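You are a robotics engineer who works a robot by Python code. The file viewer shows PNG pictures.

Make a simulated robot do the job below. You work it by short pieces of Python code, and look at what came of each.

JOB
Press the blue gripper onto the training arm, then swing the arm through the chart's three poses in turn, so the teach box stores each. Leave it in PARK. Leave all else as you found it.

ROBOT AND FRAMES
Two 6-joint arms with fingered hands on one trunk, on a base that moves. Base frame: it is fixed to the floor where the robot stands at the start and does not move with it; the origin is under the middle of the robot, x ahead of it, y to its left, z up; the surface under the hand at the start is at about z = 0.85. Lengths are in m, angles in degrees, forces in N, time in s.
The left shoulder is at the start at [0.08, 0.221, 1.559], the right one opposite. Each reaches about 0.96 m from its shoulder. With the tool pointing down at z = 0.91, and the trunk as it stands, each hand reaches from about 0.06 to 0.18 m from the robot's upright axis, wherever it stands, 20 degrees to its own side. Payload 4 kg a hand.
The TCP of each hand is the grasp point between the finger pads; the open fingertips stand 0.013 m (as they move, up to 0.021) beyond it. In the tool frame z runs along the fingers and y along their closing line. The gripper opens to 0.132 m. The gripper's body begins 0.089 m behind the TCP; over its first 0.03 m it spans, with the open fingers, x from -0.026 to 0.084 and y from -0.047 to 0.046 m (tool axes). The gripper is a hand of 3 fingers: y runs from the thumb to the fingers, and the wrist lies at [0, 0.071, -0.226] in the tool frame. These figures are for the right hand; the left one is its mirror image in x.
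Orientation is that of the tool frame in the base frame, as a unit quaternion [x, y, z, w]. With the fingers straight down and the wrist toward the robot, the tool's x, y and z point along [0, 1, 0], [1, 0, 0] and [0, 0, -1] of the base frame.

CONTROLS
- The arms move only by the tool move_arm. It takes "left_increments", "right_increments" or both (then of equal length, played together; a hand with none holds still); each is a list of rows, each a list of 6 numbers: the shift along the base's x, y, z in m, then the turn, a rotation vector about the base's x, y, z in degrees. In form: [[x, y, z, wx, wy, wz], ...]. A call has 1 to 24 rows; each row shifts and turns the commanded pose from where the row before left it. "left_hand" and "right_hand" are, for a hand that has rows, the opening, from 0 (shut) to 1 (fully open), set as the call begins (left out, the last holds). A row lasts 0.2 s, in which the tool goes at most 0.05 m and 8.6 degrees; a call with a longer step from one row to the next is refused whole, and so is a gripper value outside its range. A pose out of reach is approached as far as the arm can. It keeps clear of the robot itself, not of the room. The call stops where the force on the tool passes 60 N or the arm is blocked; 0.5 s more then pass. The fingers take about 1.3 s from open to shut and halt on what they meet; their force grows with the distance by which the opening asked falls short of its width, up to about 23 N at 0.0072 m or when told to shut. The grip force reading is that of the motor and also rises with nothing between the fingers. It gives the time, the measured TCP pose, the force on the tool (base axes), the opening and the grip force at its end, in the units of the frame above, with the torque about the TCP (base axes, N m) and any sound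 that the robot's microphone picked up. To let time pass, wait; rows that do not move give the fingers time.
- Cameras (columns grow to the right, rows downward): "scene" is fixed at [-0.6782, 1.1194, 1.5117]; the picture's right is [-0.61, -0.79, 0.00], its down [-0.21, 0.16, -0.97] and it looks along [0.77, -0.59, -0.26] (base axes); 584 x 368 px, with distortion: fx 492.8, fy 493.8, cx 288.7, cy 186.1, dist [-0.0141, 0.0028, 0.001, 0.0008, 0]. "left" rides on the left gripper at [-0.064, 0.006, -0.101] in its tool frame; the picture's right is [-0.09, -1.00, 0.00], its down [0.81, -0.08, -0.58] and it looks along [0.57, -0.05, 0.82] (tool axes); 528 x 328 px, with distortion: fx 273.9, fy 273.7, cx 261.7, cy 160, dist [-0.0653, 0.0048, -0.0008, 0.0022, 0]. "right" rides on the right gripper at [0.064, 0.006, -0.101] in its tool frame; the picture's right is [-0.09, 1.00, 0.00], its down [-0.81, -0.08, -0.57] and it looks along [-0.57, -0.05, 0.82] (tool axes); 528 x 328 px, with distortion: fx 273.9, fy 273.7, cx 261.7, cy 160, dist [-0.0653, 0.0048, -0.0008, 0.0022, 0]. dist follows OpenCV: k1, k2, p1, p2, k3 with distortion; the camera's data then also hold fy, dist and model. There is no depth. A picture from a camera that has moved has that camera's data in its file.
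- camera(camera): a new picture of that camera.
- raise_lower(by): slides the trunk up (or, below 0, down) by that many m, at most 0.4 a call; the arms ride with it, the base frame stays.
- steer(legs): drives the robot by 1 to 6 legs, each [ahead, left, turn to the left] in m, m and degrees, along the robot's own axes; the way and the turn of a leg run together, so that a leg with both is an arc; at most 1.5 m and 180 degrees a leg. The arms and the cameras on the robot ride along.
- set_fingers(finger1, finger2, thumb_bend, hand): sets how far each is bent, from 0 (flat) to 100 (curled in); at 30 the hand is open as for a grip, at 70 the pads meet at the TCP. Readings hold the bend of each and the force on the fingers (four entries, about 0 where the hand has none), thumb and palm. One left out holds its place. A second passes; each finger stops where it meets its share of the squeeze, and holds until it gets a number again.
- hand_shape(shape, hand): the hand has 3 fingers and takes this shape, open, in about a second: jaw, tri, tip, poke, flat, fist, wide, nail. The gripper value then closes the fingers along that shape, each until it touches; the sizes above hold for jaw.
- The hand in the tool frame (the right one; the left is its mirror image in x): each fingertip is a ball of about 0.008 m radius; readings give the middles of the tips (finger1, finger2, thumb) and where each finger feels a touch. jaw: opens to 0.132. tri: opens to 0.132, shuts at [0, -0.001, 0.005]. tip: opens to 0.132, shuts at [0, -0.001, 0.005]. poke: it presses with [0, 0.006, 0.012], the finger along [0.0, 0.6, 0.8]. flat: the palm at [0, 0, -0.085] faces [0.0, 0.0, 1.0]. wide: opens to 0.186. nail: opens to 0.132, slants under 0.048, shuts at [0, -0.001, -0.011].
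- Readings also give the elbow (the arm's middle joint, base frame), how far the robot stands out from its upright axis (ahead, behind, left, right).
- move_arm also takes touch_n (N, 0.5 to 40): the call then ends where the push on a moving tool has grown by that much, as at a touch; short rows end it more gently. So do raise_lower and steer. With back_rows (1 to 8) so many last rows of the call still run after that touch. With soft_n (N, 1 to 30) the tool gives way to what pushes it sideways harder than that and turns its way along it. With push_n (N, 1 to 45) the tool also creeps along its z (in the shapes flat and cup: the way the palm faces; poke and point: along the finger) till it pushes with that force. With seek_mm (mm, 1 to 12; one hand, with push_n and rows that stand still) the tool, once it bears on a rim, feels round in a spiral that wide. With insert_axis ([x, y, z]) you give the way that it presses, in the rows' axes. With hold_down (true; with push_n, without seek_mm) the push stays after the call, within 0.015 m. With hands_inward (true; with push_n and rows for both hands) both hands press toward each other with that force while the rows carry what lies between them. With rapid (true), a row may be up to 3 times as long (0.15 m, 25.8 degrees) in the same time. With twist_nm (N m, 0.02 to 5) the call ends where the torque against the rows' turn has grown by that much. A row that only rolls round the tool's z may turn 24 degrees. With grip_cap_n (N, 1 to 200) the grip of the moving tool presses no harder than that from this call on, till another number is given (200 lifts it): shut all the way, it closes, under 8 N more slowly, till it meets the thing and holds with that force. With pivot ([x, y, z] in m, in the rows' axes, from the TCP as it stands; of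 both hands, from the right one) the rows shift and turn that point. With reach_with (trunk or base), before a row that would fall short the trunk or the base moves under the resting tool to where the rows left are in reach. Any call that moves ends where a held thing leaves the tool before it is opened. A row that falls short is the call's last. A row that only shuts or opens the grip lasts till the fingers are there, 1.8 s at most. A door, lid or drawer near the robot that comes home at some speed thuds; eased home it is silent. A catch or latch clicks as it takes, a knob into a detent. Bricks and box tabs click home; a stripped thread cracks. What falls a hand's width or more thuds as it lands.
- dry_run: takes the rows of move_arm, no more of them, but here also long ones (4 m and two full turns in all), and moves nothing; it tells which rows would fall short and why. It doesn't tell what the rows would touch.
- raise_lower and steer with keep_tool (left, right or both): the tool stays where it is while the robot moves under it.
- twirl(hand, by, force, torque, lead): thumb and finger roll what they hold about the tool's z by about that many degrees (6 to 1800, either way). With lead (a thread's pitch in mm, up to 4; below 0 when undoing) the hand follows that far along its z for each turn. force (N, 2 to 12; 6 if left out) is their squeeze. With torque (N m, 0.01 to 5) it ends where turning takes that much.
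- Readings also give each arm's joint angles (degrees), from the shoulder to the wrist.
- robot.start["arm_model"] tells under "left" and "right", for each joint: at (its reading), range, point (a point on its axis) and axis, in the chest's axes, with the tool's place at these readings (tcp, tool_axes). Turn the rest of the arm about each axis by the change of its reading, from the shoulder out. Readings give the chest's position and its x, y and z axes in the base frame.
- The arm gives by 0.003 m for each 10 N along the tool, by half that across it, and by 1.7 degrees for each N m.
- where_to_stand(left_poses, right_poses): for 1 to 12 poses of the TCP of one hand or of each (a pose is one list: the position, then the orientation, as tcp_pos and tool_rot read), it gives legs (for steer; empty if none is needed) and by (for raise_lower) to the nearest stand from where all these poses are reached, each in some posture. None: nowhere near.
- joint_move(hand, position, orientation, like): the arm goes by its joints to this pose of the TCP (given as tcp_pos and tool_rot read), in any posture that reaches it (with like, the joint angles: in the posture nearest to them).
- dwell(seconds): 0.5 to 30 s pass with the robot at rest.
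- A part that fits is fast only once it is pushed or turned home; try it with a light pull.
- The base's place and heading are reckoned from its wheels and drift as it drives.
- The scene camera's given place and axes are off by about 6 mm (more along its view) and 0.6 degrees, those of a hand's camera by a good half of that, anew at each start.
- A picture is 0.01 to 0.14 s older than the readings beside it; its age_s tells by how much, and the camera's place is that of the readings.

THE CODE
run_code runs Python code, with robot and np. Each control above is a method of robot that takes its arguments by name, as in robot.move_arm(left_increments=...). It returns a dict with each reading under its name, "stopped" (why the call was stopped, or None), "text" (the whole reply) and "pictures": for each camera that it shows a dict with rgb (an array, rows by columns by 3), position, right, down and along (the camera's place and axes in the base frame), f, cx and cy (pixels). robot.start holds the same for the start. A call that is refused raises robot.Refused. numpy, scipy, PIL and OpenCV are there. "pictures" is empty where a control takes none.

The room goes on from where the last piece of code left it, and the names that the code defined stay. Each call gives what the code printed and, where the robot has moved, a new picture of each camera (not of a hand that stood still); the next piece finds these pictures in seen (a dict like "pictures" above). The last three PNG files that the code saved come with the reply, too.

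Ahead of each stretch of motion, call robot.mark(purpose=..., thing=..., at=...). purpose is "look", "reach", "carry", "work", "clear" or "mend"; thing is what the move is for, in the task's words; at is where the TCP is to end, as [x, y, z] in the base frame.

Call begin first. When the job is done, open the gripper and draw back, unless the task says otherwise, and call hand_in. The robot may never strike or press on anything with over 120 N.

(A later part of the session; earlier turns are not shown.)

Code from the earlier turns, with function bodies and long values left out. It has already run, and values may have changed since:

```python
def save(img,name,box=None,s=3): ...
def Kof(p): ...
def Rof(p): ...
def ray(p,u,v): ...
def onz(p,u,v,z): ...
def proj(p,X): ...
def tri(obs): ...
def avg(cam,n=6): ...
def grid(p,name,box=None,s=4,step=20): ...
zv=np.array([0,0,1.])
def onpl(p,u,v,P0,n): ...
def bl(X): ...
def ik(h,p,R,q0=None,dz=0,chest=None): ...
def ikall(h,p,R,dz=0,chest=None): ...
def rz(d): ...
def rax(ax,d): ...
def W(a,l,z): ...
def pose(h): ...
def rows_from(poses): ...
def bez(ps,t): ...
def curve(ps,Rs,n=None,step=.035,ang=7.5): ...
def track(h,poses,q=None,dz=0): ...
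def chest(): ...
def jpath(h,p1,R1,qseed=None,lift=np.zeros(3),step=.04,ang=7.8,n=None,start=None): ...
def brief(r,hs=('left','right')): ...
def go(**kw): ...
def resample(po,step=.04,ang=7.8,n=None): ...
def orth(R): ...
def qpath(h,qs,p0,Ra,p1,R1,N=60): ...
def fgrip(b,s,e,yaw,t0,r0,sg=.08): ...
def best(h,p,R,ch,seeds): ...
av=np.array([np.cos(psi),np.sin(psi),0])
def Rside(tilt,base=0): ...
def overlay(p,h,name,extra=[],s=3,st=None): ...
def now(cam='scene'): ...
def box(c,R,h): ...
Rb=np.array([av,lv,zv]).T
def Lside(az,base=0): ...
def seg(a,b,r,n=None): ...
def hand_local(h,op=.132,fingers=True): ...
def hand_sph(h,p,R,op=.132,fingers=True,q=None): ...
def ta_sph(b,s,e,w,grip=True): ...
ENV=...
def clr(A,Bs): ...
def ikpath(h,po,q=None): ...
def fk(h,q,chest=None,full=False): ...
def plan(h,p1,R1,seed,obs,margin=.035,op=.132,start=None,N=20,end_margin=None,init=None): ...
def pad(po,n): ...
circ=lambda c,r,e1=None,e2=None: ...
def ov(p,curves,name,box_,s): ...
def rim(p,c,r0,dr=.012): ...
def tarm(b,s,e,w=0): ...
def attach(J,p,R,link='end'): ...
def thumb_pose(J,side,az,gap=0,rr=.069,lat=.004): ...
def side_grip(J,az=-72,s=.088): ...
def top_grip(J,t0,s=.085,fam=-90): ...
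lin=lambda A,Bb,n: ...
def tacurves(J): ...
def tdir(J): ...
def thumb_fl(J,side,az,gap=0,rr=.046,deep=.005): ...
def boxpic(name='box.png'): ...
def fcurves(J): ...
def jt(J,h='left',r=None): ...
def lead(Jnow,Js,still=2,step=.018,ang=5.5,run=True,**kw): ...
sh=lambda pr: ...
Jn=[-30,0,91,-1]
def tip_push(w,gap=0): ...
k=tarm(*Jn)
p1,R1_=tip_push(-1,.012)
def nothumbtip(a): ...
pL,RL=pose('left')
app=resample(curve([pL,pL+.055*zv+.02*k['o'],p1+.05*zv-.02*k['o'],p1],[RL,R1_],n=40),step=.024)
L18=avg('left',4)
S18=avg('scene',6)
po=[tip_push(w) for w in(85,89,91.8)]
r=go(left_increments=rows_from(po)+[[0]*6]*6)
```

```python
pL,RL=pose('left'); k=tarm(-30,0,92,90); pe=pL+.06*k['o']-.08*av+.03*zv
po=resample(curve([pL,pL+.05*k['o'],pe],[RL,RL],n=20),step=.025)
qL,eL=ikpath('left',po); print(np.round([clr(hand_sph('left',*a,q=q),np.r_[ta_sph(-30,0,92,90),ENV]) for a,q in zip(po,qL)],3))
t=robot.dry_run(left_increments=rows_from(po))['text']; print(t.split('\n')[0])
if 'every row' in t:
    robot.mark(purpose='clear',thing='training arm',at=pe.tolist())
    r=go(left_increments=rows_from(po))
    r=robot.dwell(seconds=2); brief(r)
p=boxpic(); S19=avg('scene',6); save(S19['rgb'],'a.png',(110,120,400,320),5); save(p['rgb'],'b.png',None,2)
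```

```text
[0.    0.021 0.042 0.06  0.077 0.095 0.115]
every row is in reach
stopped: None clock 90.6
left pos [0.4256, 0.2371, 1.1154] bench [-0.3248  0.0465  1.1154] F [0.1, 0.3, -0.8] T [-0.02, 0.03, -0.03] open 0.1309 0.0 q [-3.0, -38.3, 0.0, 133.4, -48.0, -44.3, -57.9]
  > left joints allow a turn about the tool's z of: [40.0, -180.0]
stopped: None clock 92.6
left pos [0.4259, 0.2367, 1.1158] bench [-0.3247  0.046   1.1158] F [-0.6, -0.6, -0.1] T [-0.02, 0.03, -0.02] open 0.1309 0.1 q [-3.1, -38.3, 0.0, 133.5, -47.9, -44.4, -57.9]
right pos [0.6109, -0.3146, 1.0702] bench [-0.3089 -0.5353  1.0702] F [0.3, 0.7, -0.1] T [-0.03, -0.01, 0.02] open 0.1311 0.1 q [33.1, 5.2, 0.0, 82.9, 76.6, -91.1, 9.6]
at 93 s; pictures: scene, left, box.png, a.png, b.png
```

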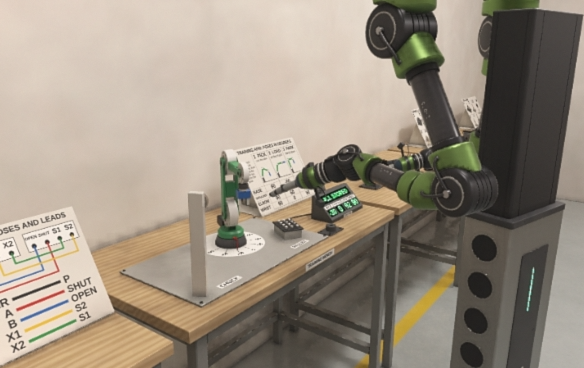

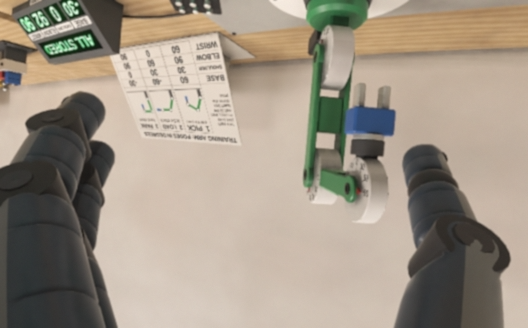

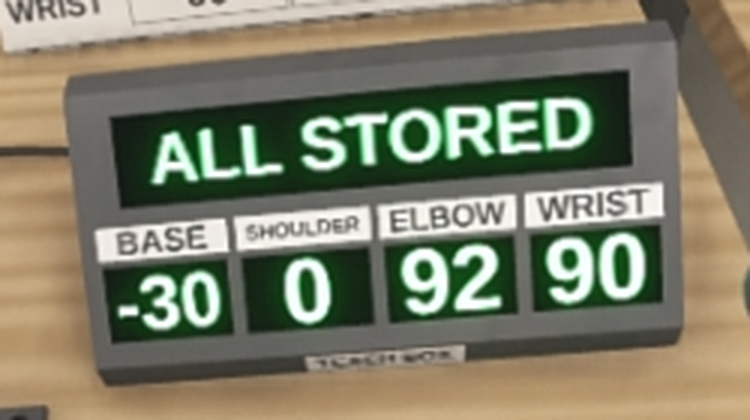

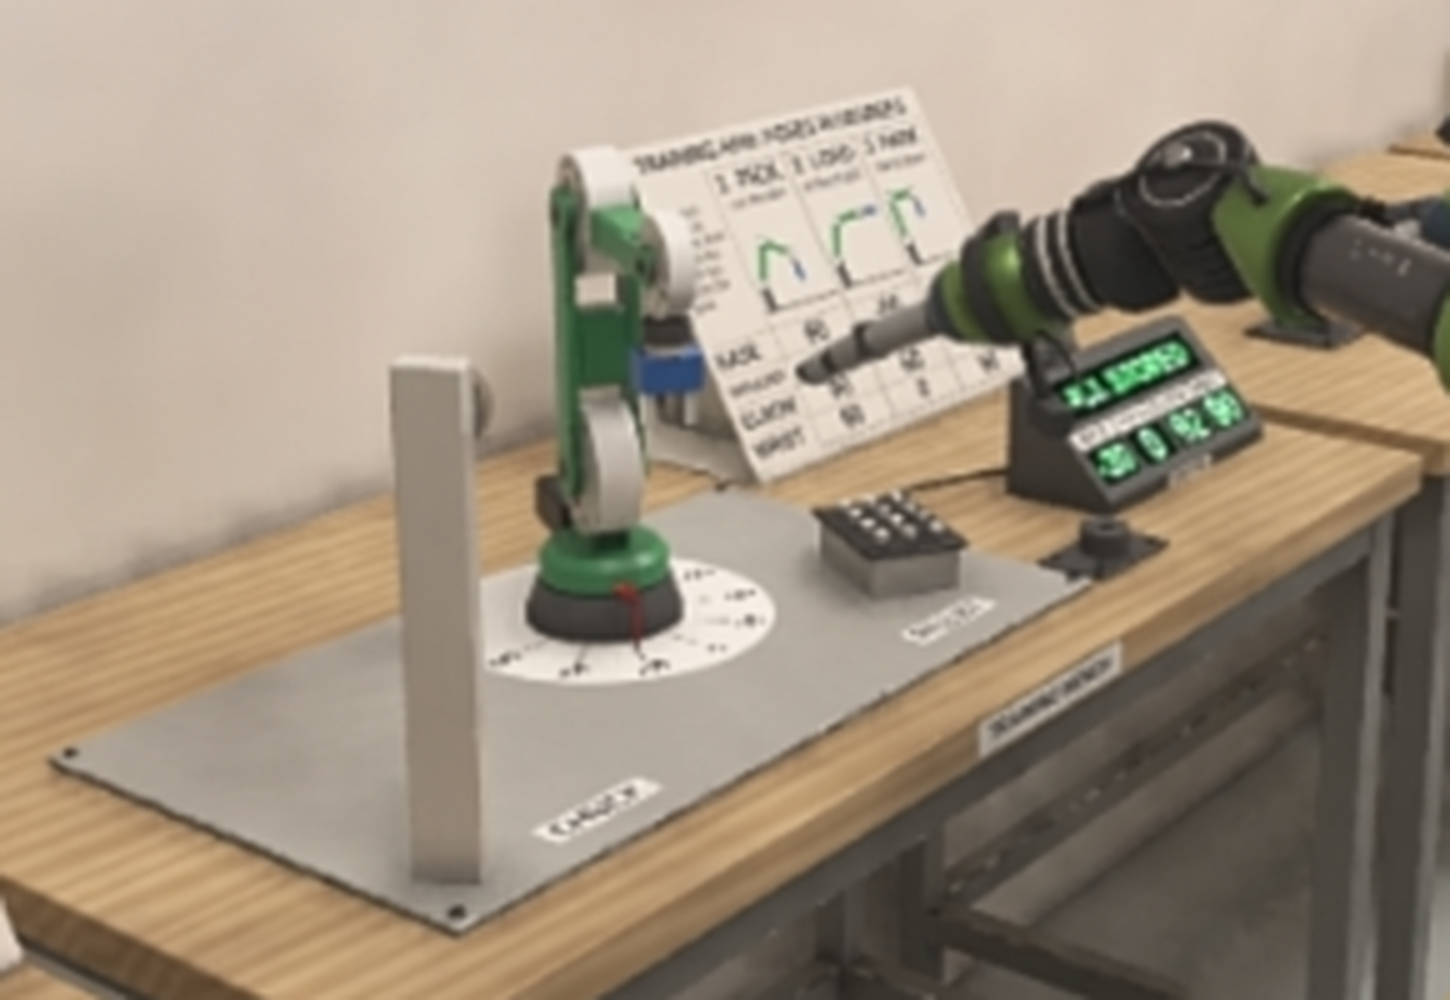

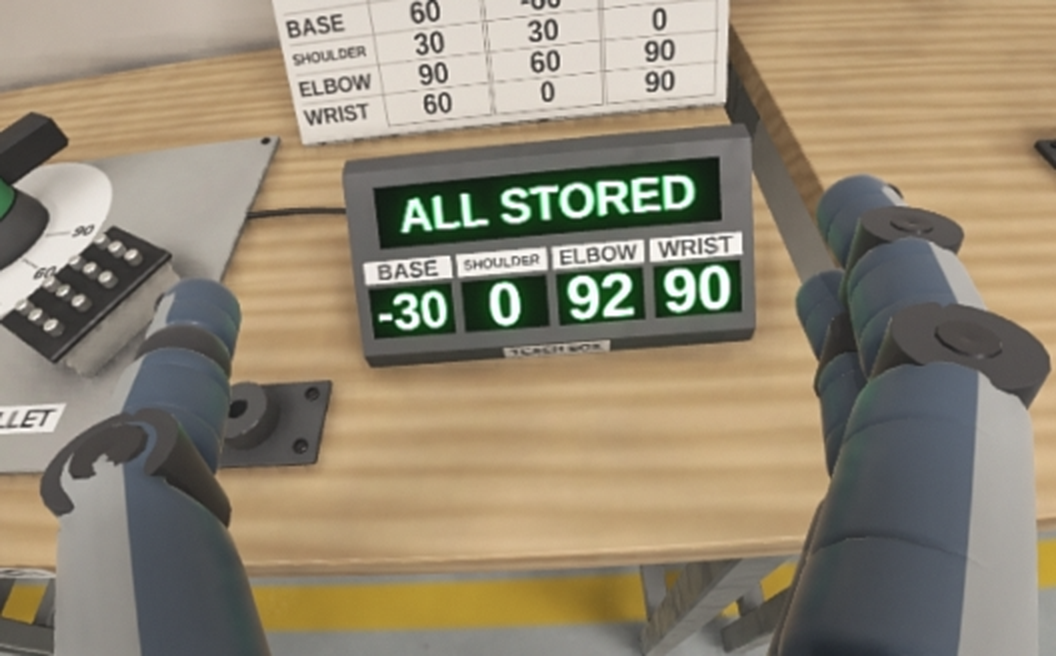

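Request:
hand_in()

```text
Handed in.
```

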